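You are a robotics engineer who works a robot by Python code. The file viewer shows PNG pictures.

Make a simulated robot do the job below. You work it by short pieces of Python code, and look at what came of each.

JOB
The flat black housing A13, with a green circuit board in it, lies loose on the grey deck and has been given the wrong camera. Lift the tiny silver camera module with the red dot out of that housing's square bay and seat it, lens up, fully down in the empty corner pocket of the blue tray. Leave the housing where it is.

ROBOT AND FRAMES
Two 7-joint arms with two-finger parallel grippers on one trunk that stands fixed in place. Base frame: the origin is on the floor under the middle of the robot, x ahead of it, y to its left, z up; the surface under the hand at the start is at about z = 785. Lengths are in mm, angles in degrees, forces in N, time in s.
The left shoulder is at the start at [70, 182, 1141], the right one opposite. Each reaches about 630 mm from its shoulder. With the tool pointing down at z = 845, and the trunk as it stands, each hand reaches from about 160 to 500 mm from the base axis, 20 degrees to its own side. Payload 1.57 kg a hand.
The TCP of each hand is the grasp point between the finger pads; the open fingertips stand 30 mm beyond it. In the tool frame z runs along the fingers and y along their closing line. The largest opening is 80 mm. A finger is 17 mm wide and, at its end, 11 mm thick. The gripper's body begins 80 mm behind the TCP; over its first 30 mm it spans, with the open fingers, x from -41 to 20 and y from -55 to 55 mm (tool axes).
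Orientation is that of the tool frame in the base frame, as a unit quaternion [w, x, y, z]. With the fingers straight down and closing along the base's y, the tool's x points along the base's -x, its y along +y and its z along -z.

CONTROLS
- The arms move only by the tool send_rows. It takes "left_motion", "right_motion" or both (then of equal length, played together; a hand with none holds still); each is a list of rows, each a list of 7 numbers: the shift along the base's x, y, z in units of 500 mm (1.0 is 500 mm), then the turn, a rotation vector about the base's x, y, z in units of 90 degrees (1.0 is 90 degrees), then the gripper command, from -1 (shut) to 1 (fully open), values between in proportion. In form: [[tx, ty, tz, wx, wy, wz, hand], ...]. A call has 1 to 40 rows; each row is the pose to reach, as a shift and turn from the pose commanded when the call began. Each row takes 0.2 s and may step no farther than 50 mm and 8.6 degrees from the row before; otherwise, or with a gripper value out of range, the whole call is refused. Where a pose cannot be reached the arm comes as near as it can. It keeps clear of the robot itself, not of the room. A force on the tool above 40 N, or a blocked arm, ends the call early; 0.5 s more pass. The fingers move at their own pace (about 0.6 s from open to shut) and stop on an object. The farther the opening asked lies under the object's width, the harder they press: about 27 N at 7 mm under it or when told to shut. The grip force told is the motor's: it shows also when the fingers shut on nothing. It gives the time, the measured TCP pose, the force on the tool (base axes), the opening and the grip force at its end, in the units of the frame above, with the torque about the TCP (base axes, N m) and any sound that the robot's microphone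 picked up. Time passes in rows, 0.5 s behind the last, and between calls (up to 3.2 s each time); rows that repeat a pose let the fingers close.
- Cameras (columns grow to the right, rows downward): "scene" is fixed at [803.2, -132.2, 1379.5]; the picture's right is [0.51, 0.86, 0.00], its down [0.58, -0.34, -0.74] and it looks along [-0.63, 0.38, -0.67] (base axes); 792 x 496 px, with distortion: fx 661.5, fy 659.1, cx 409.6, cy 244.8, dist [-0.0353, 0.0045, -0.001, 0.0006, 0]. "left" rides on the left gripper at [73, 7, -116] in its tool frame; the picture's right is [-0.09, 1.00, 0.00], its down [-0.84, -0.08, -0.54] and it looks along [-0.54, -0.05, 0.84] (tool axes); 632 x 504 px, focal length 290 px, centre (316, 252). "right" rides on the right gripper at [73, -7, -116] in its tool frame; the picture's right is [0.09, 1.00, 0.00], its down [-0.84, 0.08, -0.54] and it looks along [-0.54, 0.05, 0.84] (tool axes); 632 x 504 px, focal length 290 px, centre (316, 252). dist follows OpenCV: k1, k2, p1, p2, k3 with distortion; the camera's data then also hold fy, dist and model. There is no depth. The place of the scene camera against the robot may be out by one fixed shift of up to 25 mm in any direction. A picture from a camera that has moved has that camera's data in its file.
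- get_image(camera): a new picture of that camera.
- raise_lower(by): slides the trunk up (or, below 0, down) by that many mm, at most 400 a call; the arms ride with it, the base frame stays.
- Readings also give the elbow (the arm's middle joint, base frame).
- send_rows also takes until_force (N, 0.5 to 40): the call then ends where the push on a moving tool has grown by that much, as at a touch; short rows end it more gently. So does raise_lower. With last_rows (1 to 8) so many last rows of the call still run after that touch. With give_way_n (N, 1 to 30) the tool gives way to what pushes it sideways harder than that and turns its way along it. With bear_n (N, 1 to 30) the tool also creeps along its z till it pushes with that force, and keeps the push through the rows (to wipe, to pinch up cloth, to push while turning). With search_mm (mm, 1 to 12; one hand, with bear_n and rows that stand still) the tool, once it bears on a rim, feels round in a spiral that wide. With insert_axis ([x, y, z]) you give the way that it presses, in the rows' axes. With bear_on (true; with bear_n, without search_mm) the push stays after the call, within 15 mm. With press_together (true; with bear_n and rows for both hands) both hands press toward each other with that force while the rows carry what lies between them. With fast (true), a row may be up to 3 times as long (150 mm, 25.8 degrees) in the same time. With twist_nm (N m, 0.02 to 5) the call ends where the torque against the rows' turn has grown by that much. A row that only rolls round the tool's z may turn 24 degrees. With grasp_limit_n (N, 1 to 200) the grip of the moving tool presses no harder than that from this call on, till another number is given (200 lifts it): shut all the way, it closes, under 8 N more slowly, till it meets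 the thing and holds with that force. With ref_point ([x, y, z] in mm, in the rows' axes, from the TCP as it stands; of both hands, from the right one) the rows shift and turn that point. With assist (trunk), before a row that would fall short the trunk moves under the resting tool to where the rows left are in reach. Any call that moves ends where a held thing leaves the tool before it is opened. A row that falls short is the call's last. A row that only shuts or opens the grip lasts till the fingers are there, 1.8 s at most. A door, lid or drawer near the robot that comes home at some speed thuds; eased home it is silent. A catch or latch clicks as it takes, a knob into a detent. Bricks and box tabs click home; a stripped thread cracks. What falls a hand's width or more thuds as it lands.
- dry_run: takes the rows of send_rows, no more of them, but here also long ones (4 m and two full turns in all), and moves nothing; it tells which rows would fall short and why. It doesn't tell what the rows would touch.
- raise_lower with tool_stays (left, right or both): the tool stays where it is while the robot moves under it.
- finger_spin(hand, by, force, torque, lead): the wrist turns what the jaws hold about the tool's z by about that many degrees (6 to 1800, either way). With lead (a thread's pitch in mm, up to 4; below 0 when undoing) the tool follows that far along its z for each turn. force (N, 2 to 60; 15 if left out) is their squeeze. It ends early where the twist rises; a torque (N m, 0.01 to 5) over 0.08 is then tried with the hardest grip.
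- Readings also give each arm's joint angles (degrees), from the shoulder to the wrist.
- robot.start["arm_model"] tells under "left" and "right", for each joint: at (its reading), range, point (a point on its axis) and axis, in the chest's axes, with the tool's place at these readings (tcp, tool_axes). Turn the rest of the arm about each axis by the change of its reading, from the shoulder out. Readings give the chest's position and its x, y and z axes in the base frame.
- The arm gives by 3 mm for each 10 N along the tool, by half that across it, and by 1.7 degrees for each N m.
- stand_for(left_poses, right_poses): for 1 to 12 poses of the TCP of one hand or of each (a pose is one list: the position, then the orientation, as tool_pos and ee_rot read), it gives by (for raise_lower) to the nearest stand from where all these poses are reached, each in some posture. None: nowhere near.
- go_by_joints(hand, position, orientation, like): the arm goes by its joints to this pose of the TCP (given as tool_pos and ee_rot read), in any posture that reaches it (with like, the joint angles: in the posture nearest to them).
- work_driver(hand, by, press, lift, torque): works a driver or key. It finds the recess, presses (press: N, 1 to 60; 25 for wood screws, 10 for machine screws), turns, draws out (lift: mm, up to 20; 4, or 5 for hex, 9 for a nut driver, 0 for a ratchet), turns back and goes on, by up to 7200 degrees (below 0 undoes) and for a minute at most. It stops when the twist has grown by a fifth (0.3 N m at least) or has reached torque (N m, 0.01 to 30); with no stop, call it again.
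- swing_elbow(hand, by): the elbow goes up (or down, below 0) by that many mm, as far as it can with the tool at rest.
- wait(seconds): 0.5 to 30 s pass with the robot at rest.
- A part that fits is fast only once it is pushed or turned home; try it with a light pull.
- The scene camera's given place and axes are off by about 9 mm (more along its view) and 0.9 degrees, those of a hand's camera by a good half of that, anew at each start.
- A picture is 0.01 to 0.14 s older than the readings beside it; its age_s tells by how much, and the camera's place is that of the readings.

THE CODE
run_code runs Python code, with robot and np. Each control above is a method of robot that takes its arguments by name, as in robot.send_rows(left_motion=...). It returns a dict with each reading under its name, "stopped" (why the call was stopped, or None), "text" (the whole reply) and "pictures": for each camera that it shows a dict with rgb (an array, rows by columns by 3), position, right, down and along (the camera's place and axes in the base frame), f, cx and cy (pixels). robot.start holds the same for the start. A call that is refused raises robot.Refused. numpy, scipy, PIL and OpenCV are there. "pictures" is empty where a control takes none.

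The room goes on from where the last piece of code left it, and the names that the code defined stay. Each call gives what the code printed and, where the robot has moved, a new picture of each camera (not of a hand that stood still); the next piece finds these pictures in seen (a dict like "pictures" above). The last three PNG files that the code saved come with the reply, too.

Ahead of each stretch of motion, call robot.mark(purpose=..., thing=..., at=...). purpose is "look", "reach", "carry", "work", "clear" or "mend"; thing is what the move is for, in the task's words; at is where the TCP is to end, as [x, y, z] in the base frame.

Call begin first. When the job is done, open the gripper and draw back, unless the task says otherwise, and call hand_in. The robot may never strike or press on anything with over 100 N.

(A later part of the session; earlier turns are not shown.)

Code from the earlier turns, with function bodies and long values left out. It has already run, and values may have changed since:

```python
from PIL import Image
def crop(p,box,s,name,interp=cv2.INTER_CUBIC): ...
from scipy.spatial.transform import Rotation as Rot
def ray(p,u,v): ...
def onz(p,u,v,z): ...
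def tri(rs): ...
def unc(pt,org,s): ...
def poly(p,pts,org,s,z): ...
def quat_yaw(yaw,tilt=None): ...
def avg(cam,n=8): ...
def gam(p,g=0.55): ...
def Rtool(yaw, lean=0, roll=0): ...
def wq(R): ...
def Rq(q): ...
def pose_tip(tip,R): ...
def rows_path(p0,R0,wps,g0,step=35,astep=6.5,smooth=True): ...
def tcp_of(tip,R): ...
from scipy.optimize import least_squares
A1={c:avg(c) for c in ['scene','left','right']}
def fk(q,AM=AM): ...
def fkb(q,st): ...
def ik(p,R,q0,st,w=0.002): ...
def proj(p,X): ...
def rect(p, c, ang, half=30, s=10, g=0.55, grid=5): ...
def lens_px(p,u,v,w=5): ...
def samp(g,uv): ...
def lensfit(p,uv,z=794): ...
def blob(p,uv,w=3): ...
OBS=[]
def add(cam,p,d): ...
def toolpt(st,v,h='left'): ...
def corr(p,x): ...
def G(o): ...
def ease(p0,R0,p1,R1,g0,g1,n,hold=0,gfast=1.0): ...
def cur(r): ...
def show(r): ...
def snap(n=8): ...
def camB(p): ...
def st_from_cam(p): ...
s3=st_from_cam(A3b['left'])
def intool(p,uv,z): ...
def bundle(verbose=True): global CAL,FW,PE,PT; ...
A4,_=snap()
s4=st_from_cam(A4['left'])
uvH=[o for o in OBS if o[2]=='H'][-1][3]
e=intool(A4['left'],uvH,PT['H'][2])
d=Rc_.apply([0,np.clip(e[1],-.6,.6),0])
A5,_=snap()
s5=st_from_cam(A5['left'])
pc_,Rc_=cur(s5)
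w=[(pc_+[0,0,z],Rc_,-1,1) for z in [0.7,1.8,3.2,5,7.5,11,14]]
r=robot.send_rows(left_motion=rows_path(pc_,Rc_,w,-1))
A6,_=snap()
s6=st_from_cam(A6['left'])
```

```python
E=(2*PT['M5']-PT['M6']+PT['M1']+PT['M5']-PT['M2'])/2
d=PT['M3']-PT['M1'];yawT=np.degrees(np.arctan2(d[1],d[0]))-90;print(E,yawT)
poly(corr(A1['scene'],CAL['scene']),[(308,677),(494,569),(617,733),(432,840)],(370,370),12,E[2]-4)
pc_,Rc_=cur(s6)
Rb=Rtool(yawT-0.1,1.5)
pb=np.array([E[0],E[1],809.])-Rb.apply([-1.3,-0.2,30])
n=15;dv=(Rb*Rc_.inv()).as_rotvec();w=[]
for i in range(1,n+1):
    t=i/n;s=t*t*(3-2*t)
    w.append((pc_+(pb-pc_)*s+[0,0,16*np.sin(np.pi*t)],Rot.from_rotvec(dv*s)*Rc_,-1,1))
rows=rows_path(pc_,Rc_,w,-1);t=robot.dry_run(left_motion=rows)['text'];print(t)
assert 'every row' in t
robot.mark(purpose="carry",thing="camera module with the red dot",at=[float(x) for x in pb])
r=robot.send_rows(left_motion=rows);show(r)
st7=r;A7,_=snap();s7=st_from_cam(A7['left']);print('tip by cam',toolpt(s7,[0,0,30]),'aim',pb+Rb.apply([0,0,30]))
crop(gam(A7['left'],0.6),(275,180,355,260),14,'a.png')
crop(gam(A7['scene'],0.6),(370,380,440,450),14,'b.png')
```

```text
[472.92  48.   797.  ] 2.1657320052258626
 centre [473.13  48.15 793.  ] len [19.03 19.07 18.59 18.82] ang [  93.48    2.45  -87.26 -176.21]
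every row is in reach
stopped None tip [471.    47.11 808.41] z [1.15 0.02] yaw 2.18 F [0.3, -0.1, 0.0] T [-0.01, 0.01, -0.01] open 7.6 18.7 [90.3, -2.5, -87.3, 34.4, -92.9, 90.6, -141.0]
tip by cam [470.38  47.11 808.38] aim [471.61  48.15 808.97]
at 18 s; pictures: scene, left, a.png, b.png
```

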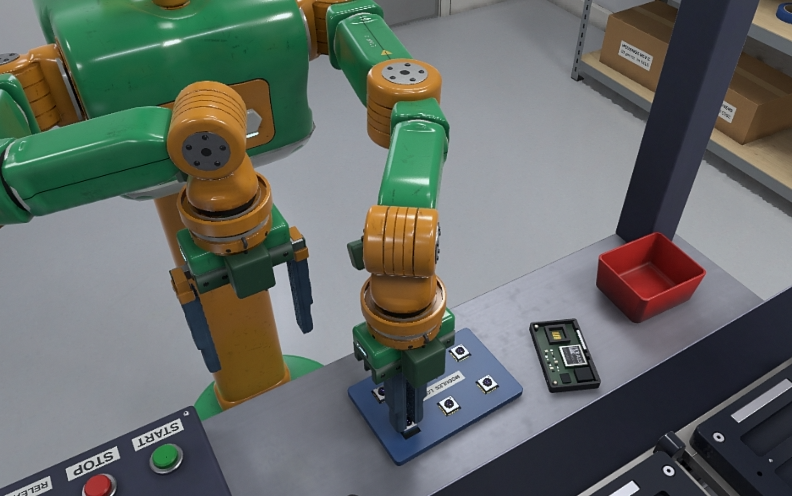

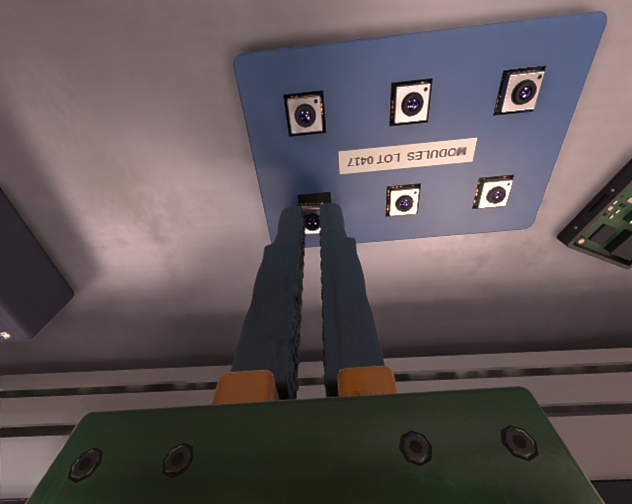

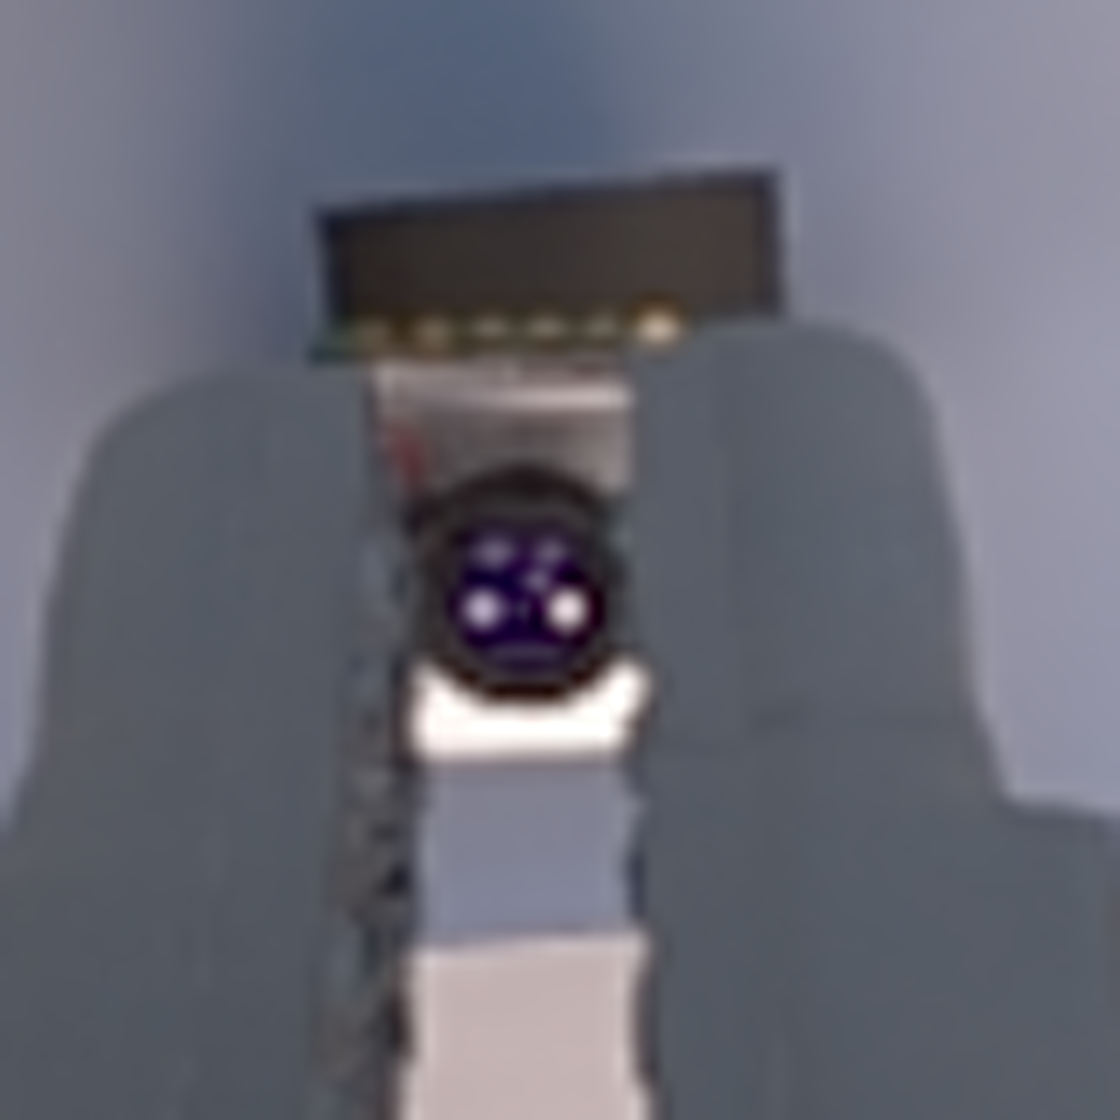

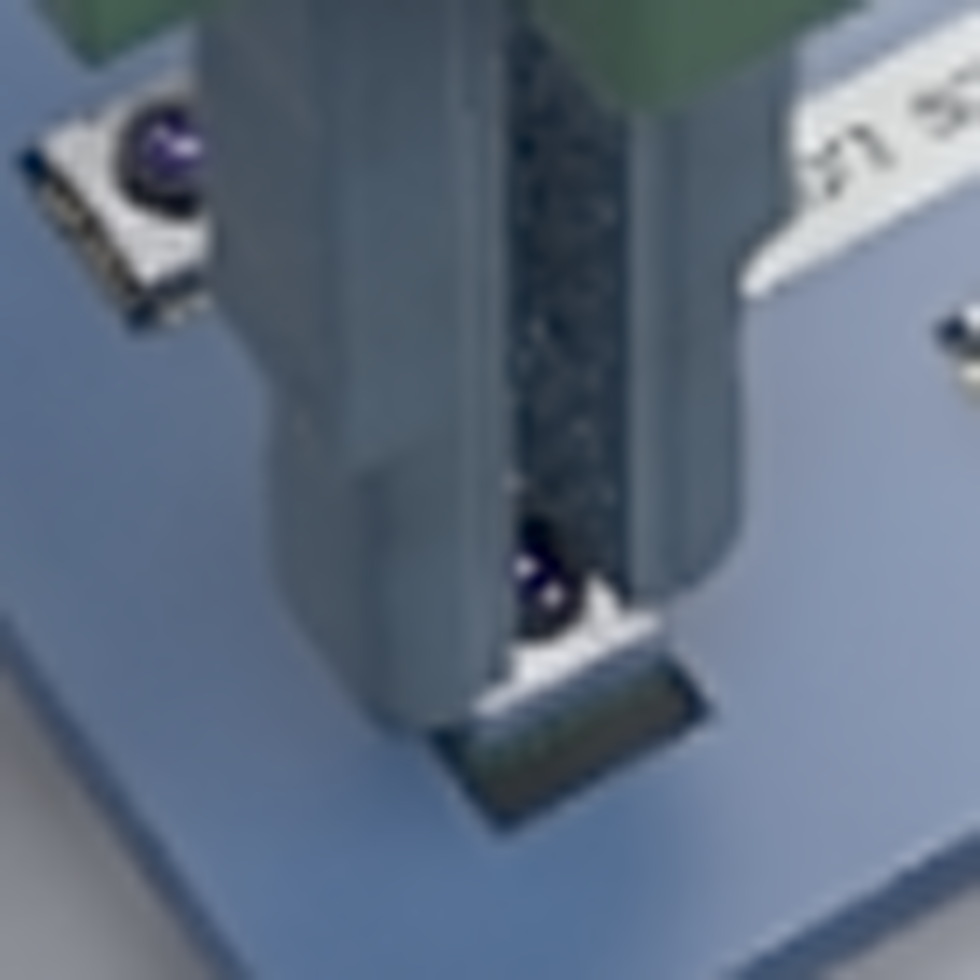

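```python
add('left',A7['left'],{'M1':(305,114),'M2':(412,103),'M3':(524,91),'M5':(404,203),'M6':(496,194)})
OBS+=[('left',A7['left'],'E1',np.array(unc((313,208),(275,180),14))),('left',A7['left'],'E2',np.array(unc((781,165),(275,180),14))),
('scene',A1['scene'],'E1',np.array(unc((308,677),(370,370),12))),('scene',A1['scene'],'E2',np.array(unc((494,569),(370,370),12)))]
bundle()
p7=corr(A7['left'],CAL['left']+np.r_[PE[-1],0]);print('pose err',PE[-1])
zt=(PT['E1'][2]+PT['E2'][2])/2
pcs=corr(A7['scene'],CAL['scene'])
Ec=poly(pcs,[(308,677),(494,569),(617,733),(432,840)],(370,370),12,zt).mean(0)
im=np.hstack([gam(A['left'],0.6)[196:242,292:332] for A in (A5,A6,A7)])
crop(im,(0,0,120,46),13,'a.png')
ims=[rect(p7,[Ec[0],Ec[1],z],yawT,half=15,s=20) for z in (zt,808)]
ims2=[rect(pcs,[Ec[0],Ec[1],z],yawT,half=15,s=20) for z in (zt,808)]
Image.fromarray(np.vstack([np.hstack(ims),np.hstack(ims2)])).save('b.png')
ims=[rect(p7,[*PT[k][:2],zt],yawT,half=15,s=16) for k in ('M1','M2','M5')]
ims2=[rect(corr(A1['scene'],CAL['scene']),[*PT[k][:2],zt],yawT,half=15,s=16) for k in ('M1','M2','M5')]
Image.fromarray(np.vstack([np.hstack(ims),np.hstack(ims2)])).save('c.png')
```

```text
rms 0.5652285888698488 max 2.4843452045394705 156 118 fw [ 8.06 30.02  1.05]
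scene [-10.81 -14.78   7.73  -0.56  -0.15  -0.12  -0.04]
left [ 1.7   0.25  6.39 -0.03  0.03  0.43  0.03]
right [ 7.45 -1.65 -9.92  0.23  0.62  0.07 -0.04]
E1 [463.    38.63 793.21] [0.57 0.4  1.03]
E2 [462.17  57.52 793.68] [0.54 0.37 1.01]
H [452.08 258.11 795.7 ] [0.33 0.37 0.88]
M1 [421.72  46.57 797.5 ] [0.48 0.37 0.92]
M2 [419.99  96.38 797.5 ] [0.42 0.3  0.92]
M3 [418.3  146.62 797.5 ] [0.37 0.29 0.91]
M5 [470.09  98.3  797.53] [0.49 0.33 0.92]
M6 [468.28 148.38 797.6 ] [0.44 0.32 0.91]
S1 [432.27 243.47 794.84] [0.31 0.34 0.87]
S2 [504.98 212.23 794.95] [0.46 0.36 0.93]
tool res [-0.65 -0.67  1.27  0.51  0.11  0.24  0.39 -0.67 -1.05  0.78 -0.57  0.07
 -0.3   0.31 -0.25  0.22 -0.04 -0.86  0.25 -0.76 -0.29  0.22 -0.79  0.15]
pose err [-0.19  0.55  0.38 -0.04 -0.07  0.01]
 centre [472.    48.54 793.44] len [18.98 19.01 18.55 18.77] ang [  93.36    2.41  -87.39 -176.25]
at 18 s; pictures: a.png, b.png, c.png
```

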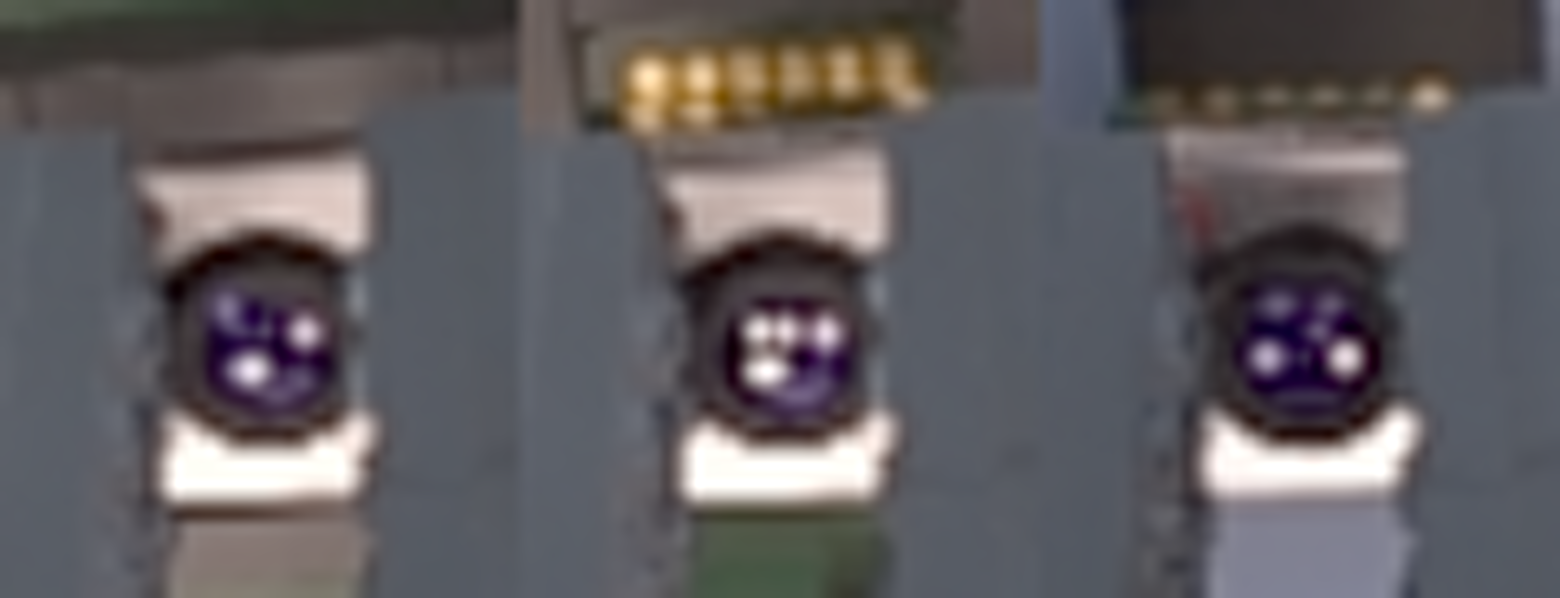

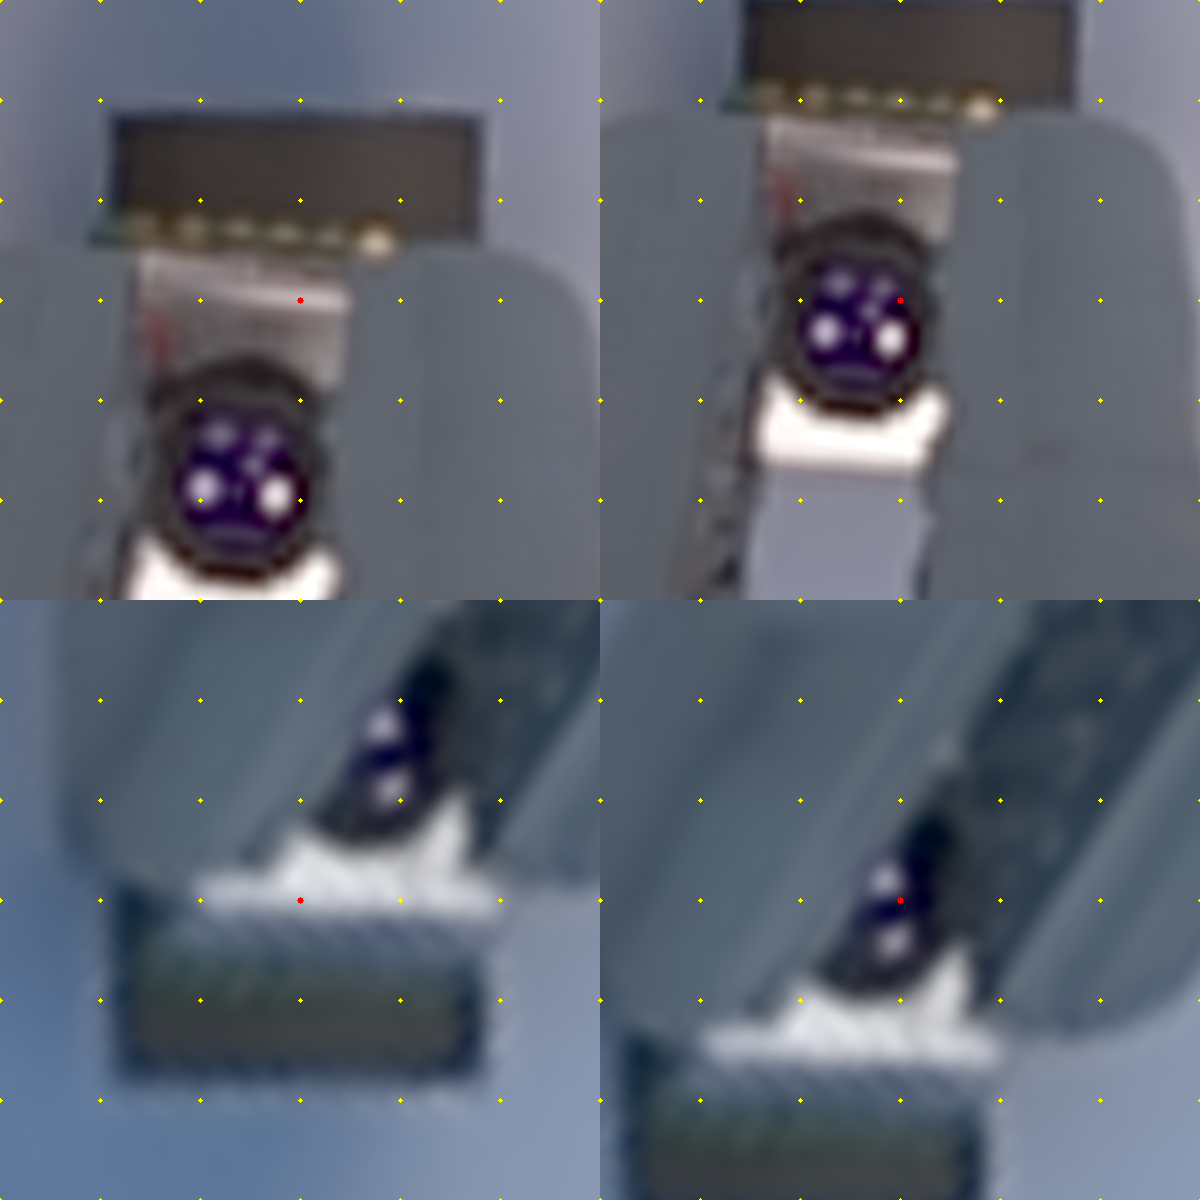

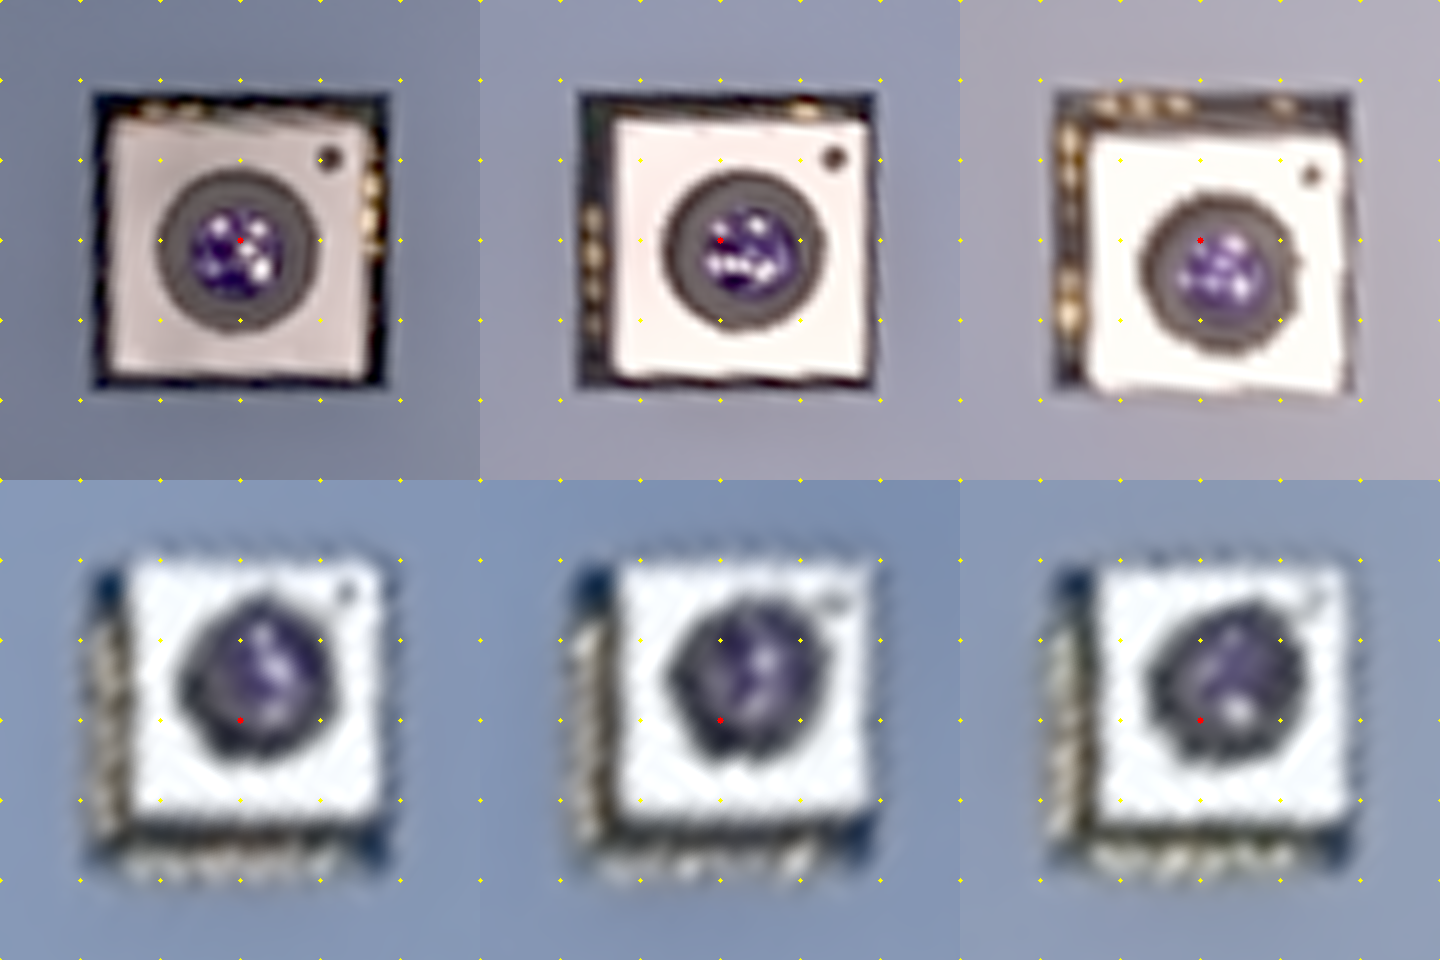

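```python
pc_,Rc_=cur(s7)
RT=Rot.from_euler('z',yawT,degrees=True)
tip0=pc_+Rc_.apply([0,0,30]);Rn=Rot.from_euler('z',2.5,degrees=True)*Rc_
pn=tcp_of(tip0+RT.apply([-0.1,2.2,-7]),Rn)
robot.mark(purpose="carry",thing="camera module with the red dot",at=[float(x) for x in pn])
r=robot.send_rows(left_motion=ease(pc_,Rc_,pn,Rn,-1,-1,4));show(r)
st8=r;A8,_=snap();s8=st_from_cam(A8['left']);print('tip by cam',toolpt(s8,[0,0,30]))
def register(p):
    pc=corr(p,CAL['left']);ks=['M1','M2','M3','M5','M6']
    uv=np.array([lensfit(pc,proj(pc,PT[k]),797.5) for k in ks]);X=np.array([PT[k] for k in ks])
    s=least_squares(lambda x:np.r_[((proj(corr(p,CAL['left']+np.r_[x,0]),X)-uv)/.2).ravel(),x/[.6,.6,.6,.1,.1,.1]],np.zeros(6))
    print('reg',s.x);return corr(p,CAL['left']+np.r_[s.x,0])
def look(A):
    p=register(A['left']);zm=808+p['position'][2]-p7['position'][2];print('module top z',zm,'tray top',zt)
    q=corr(A['scene'],CAL['scene'])
    Image.fromarray(np.vstack([np.hstack([rect(c,[Ec[0],Ec[1],z],yawT,half=15,s=20) for z in (zt,zm)]) for c in (p,q)])).save('b.png')
    crop(gam(A['left'],0.6),(285,190,345,250),16,'a.png')
    return p
p8=look(A8)
```

```text
stopped None tip [470.94  50.14 799.91] z [1.02 0.27] yaw 4.24 F [0.2, 0.9, -0.6] T [-0.01, 0.02, 0.0] open 7.6 18.6 [89.3, -1.6, -87.6, 35.4, -93.2, 89.9, -138.7]
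tip by cam [471.19  49.97 801.37]
reg [ 0.42 -0.46  0.22  0.08  0.   -0.12]
module top z 800.8586726547908 tray top 793.4447459597679
at 19 s; pictures: scene, left, b.png, a.png
```

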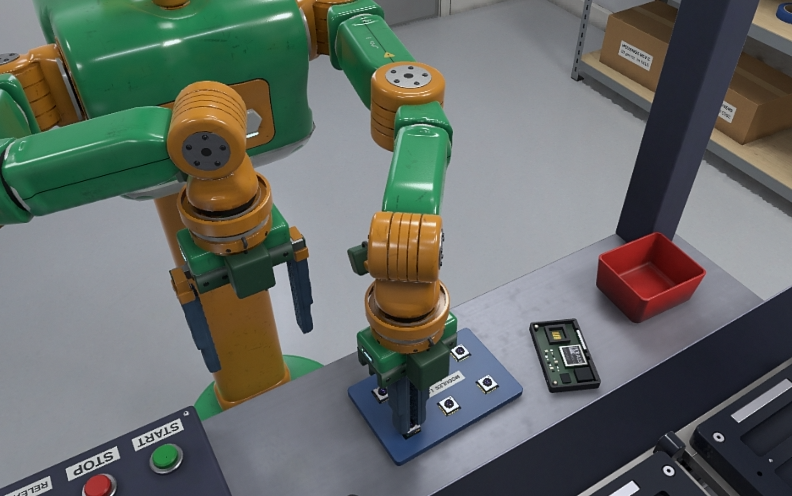

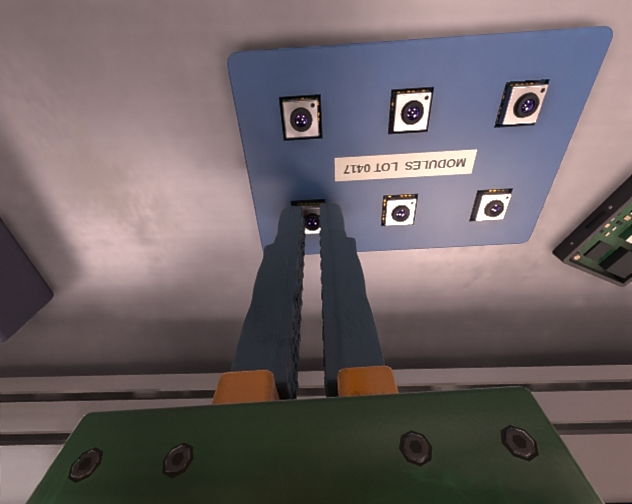

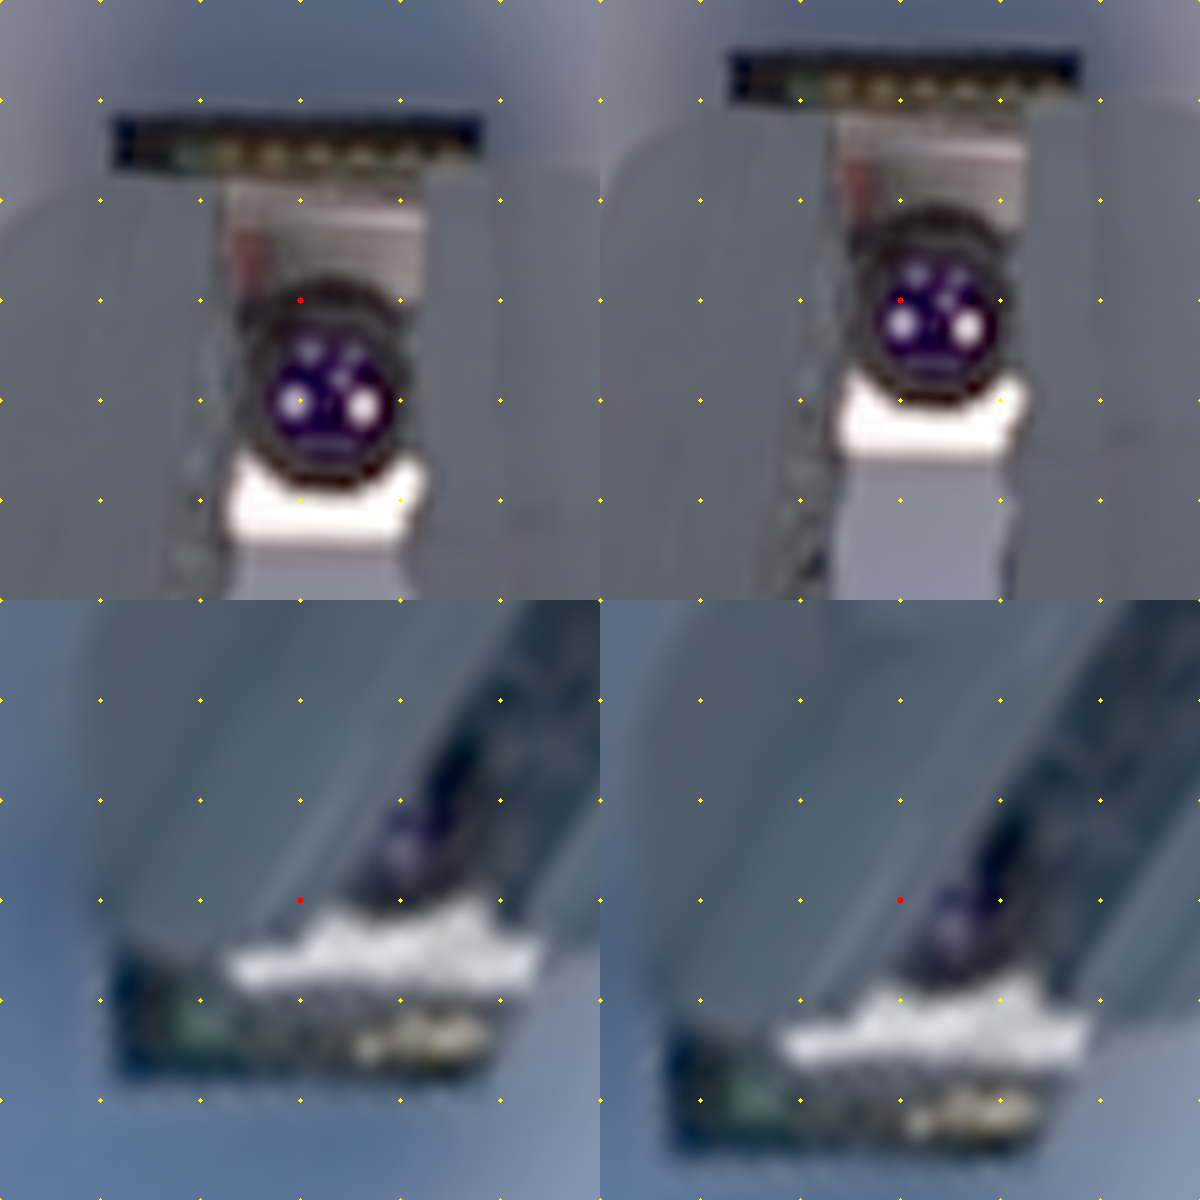

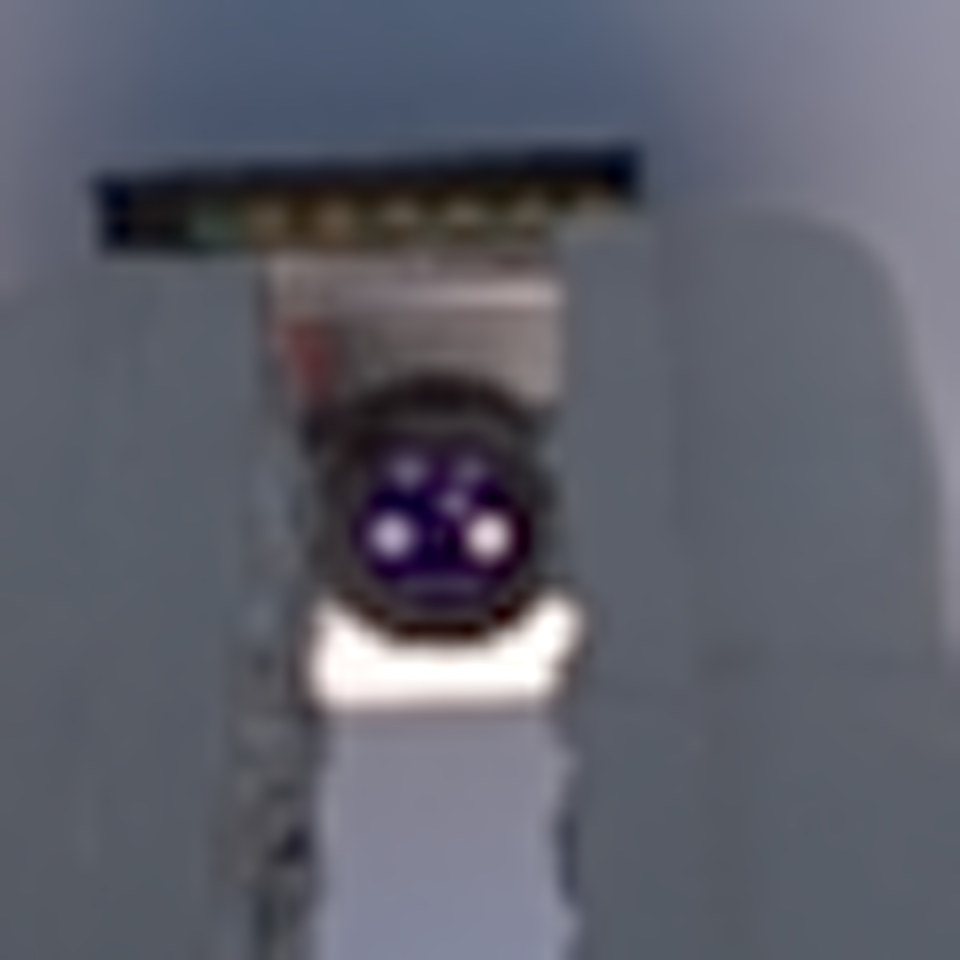

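```python
pc_,Rc_=cur(s8)
pn=pc_+RT.apply([0,-1.3,-0.7])
robot.mark(purpose="carry",thing="camera module with the red dot",at=[float(x) for x in pn])
r=robot.send_rows(left_motion=ease(pc_,Rc_,pn,Rc_,-1,-1,3));show(r)
st9=r;A9,_=snap();s9=st_from_cam(A9['left']);print('tip by cam',toolpt(s9,[0,0,30]))
p9=look(A9)
```

```text
stopped None tip [470.54  49.24 800.21] z [1.02 0.27] yaw 4.24 F [-0.5, 0.2, 0.7] T [0.01, 0.01, 0.0] open 7.6 18.6 [89.2, -2.2, -87.7, 34.4, -93.2, 89.8, -139.1]
tip by cam [471.84  49.99 801.04]
reg [-0.78 -0.93  0.21  0.09 -0.07 -0.18]
module top z 800.2962409809959 tray top 793.4447459597679
at 20 s; pictures: scene, b.png, a.png
```

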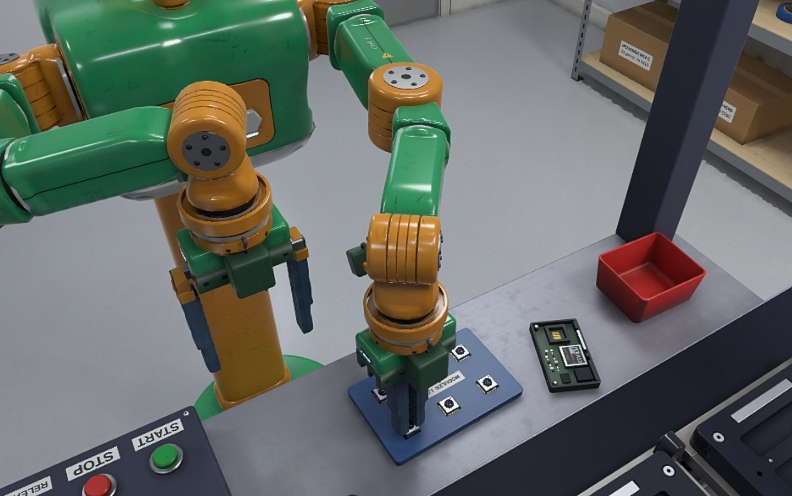

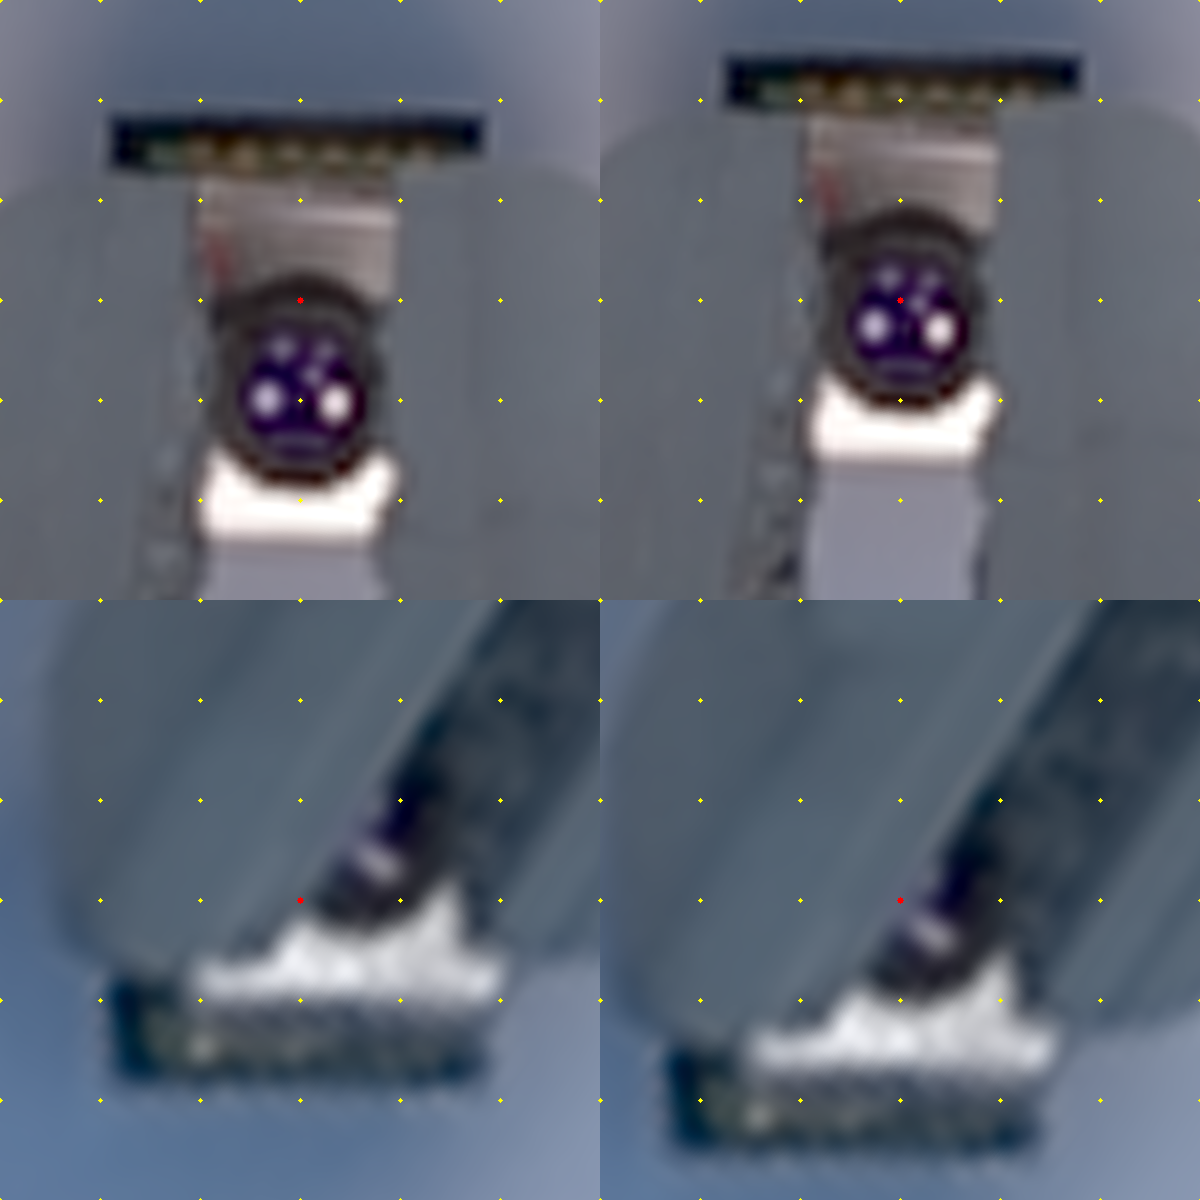

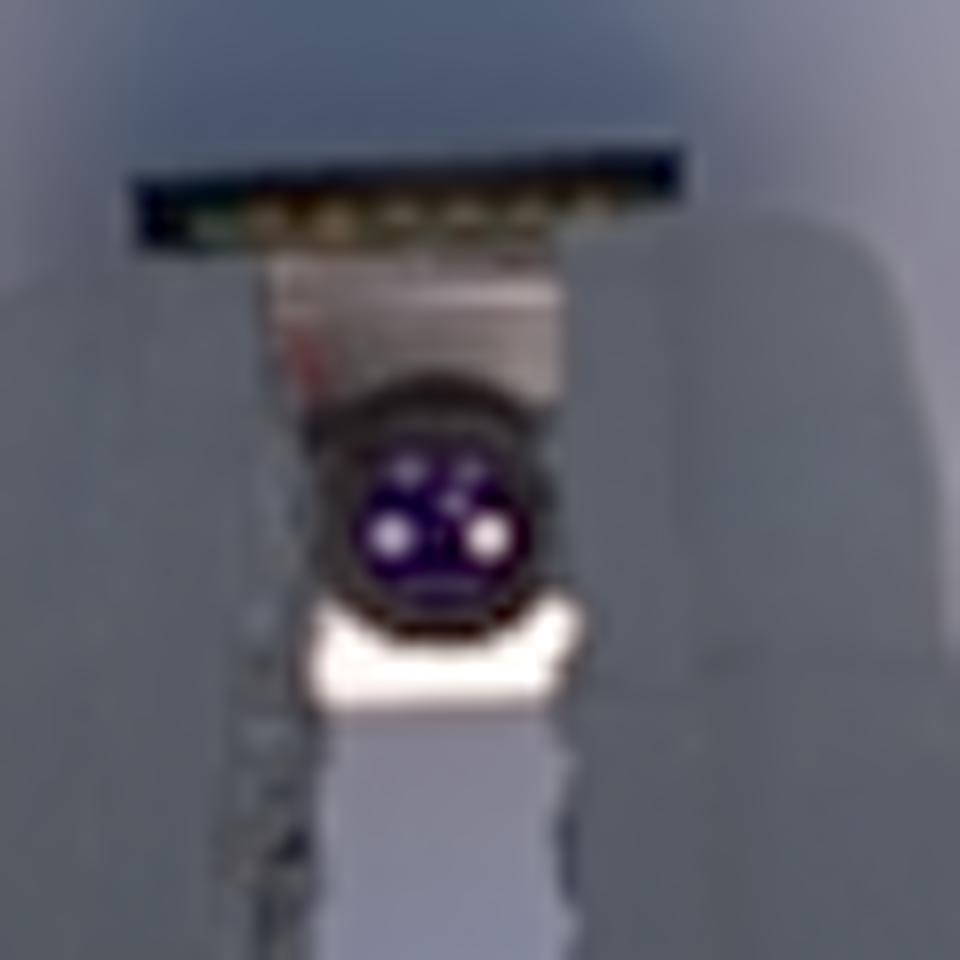

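```python
pc_,Rc_=cur(s9)
d=RT.apply([-0.1,-0.3,0])
robot.mark(purpose="carry",thing="camera module with the red dot",at=[float(x) for x in pc_+d+[0,0,-4]])
r=robot.send_rows(left_motion=rows_path(pc_,Rc_,[(pc_+d+[0,0,-1],Rc_,-1,1),(pc_+d+[0,0,-6.5],Rc_,-1,10)],-1),until_force=3.5);show(r)
st10=r;A10,_=snap();s10=st_from_cam(A10['left']);print('tip by cam',toolpt(s10,[0,0,30]))
p10=look(A10)
```

```text
stopped stopped in row 9 (left hand): the force on the tool changed by as much as was asked; the commanded pose now lies on the row's line, as far along as the tool got tip [470.84  48.54 796.81] z [1.02 0.27] yaw 4.24 F [0.3, 0.4, 1.5] T [-0.01, 0.01, 0.01] open 7.6 18.4 [88.8, -2.7, -87.8, 33.5, -93.4, 89.3, -139.5]
tip by cam [471.02  49.   797.03]
reg [-0.71 -0.02  0.13 -0.   -0.04 -0.07]
module top z 796.8737132114838 tray top 793.4447459597679
at 22 s; pictures: scene, left, b.png, a.png
```

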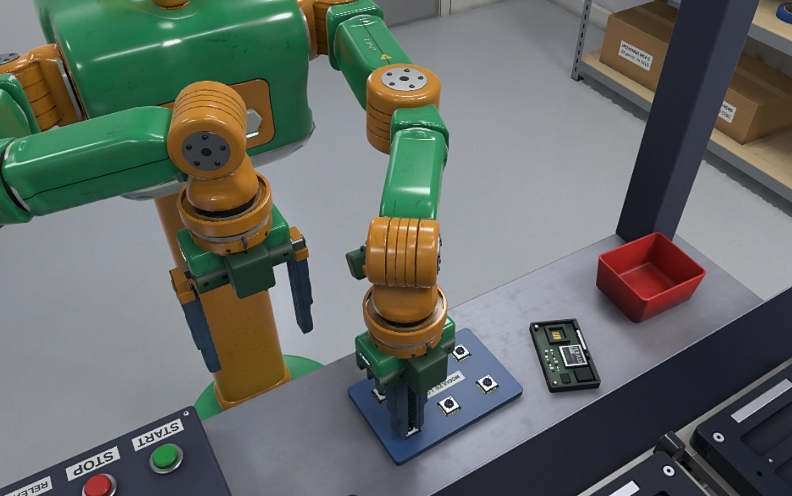

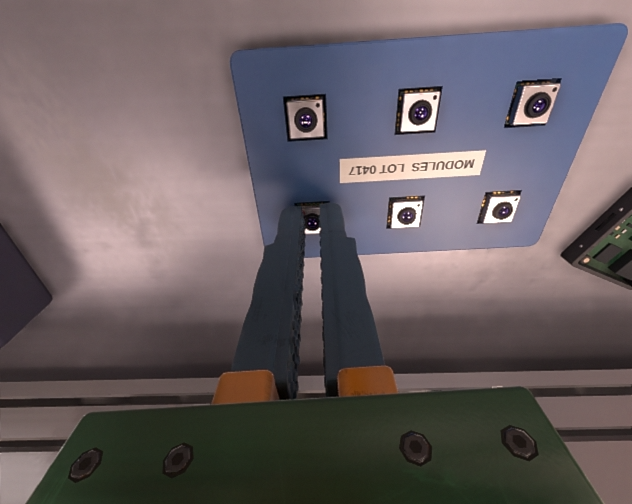

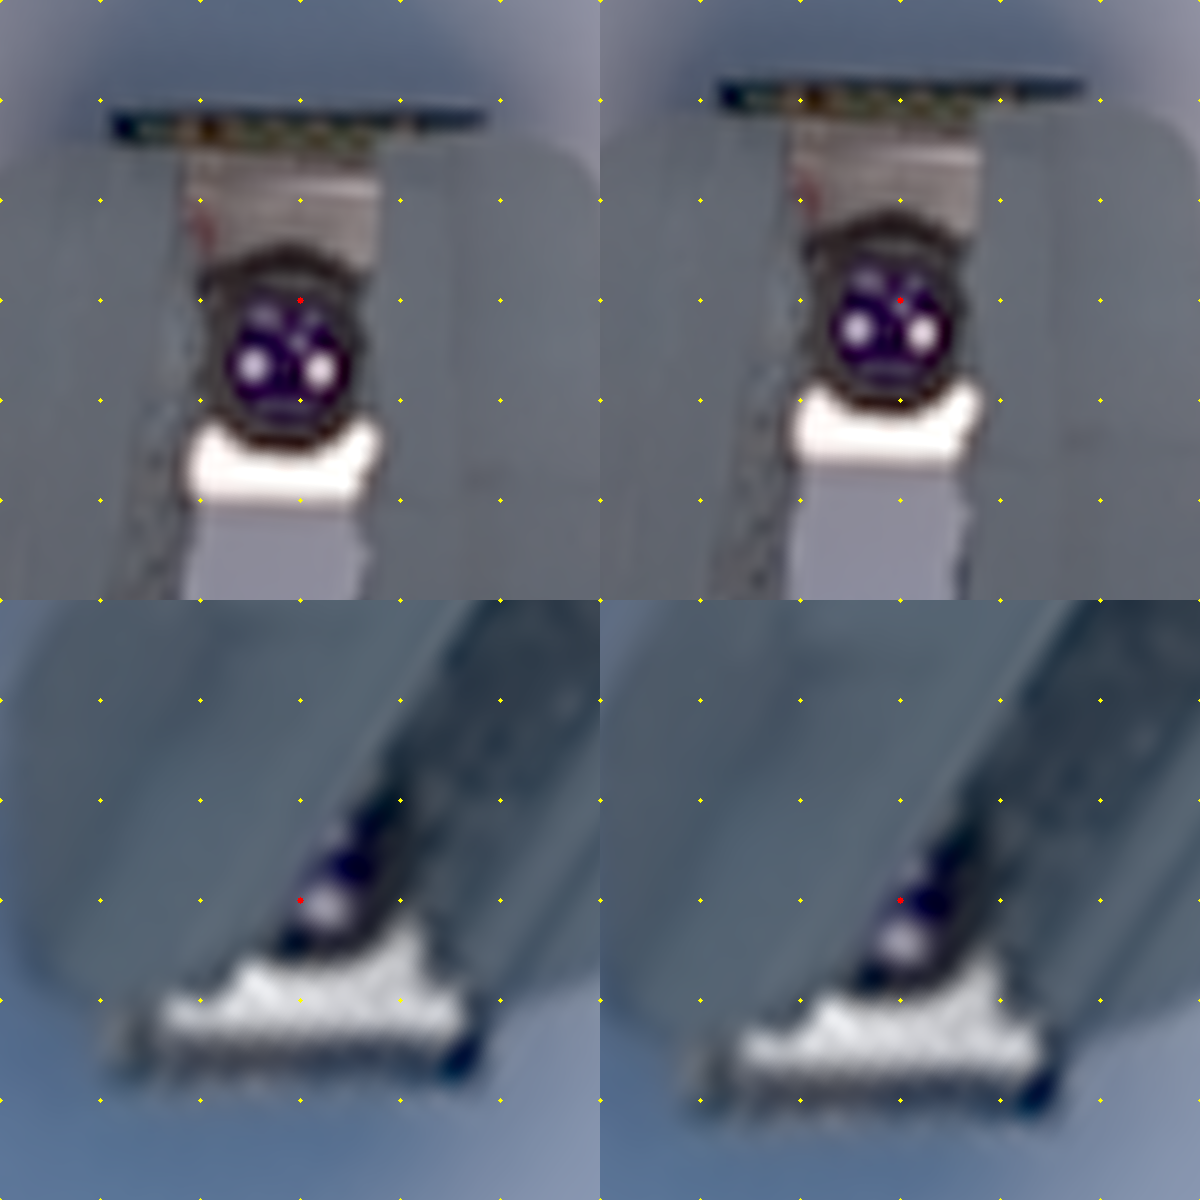

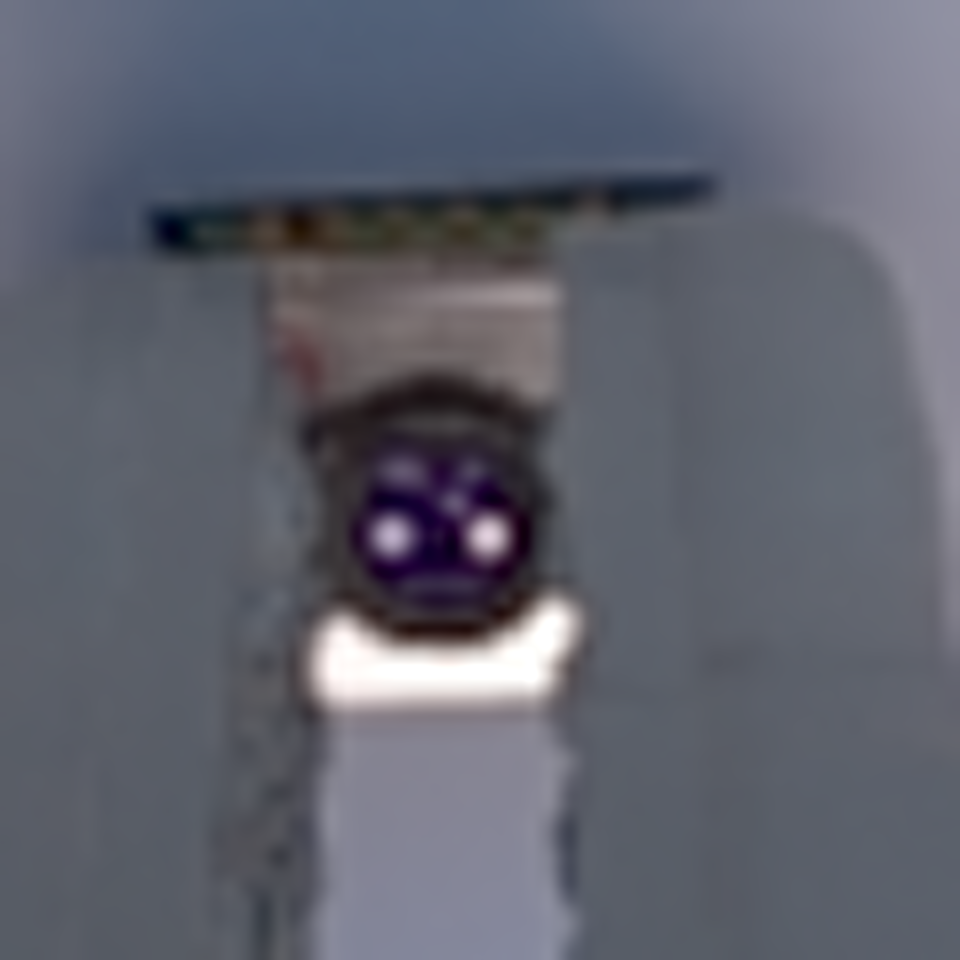

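```python
pc_,Rc_=cur(s10)
w=[(pc_+[0,0,0.2],Rc_,G(16),1),(pc_+[0,0,0.5],Rc_,G(24),1),(pc_+[0,0,0.6],Rc_,G(30),2),(pc_+[0,0,3],Rc_,G(34),1),(pc_+[0,0,9],Rc_,G(40),1),(pc_+[-2,1,20],Rc_,G(50),1),(pc_+[-7,5,34],Rc_,G(60),1),(pc_+[-14,14,48],Rc_,G(70),1),(pc_+[-20,24,58],Rc_,1,1),(pc_+[-23,30,62],Rc_,1,1)]
rows=rows_path(pc_,Rc_,w,-1);t=robot.dry_run(left_motion=rows)['text'];print(t);assert 'every row' in t
robot.mark(purpose="clear",thing="camera module with the red dot",at=[float(x) for x in w[-1][0]])
r=robot.send_rows(left_motion=rows);show(r);print(r['text'][-300:])
st11=r;A11,_=snap()
p11=register(A11['left']);q11=corr(A11['scene'],CAL['scene']);r11=corr(A11['right'],CAL['right'])
Image.fromarray(np.vstack([np.hstack([rect(c,[*X[:2],zt],yawT,half=15,s=16) for X in (Ec,PT['M5'],PT['M1'])]) for c in (p11,q11)])).save('b.png')
for n,X in [('new',np.r_[Ec[:2],797.5]),('M5',PT['M5']),('M6',PT['M6']),('M1',PT['M1'])]:
    print(n,tri([ray(c,*lensfit(c,proj(c,X),797.5)) for c in (p11,q11)]))
crop(A11['scene'],(330,300,630,480),4,'a.png')
```

```text
every row is in reach
stopped None tip [448.6   78.12 859.31] z [1.15 0.04] yaw 4.36 F [-0.6, -0.4, -0.1] T [-0.01, 0.04, -0.01] open 79.5 0.1 [96.3, 12.4, -84.5, 58.5, -89.4, 98.2, -129.2]
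101.5, 18.6, -83.0, 85.3, -79.9, 101.4, -111.6]
right_elbow: [279.6, -233.7, 1089.7]
left joints allow a turn about the tool's z of: [40.0, -300.0]
trunk travel left (down, up): [-680.0, 260.0]
chest position: [3.2, -0.1, 1043.7]
chest axes: [[1.0, 0.0, -0.0034], [0.0, 1.0, 0.0], [0.0034, 0.0, 1.0]]
reg [-0.05  0.46  0.   -0.03  0.04 -0.08]
new (array([472.09,  46.85, 797.34]), [0.03, 0.03])
M5 (array([470.05,  98.31, 797.5 ]), [0.02, 0.02])
M6 (array([468.41, 148.29, 797.72]), [0.02, 0.02])
M1 (array([421.74,  46.56, 797.38]), [0.0, 0.0])
at 25 s; pictures: scene, left, b.png, a.png
```

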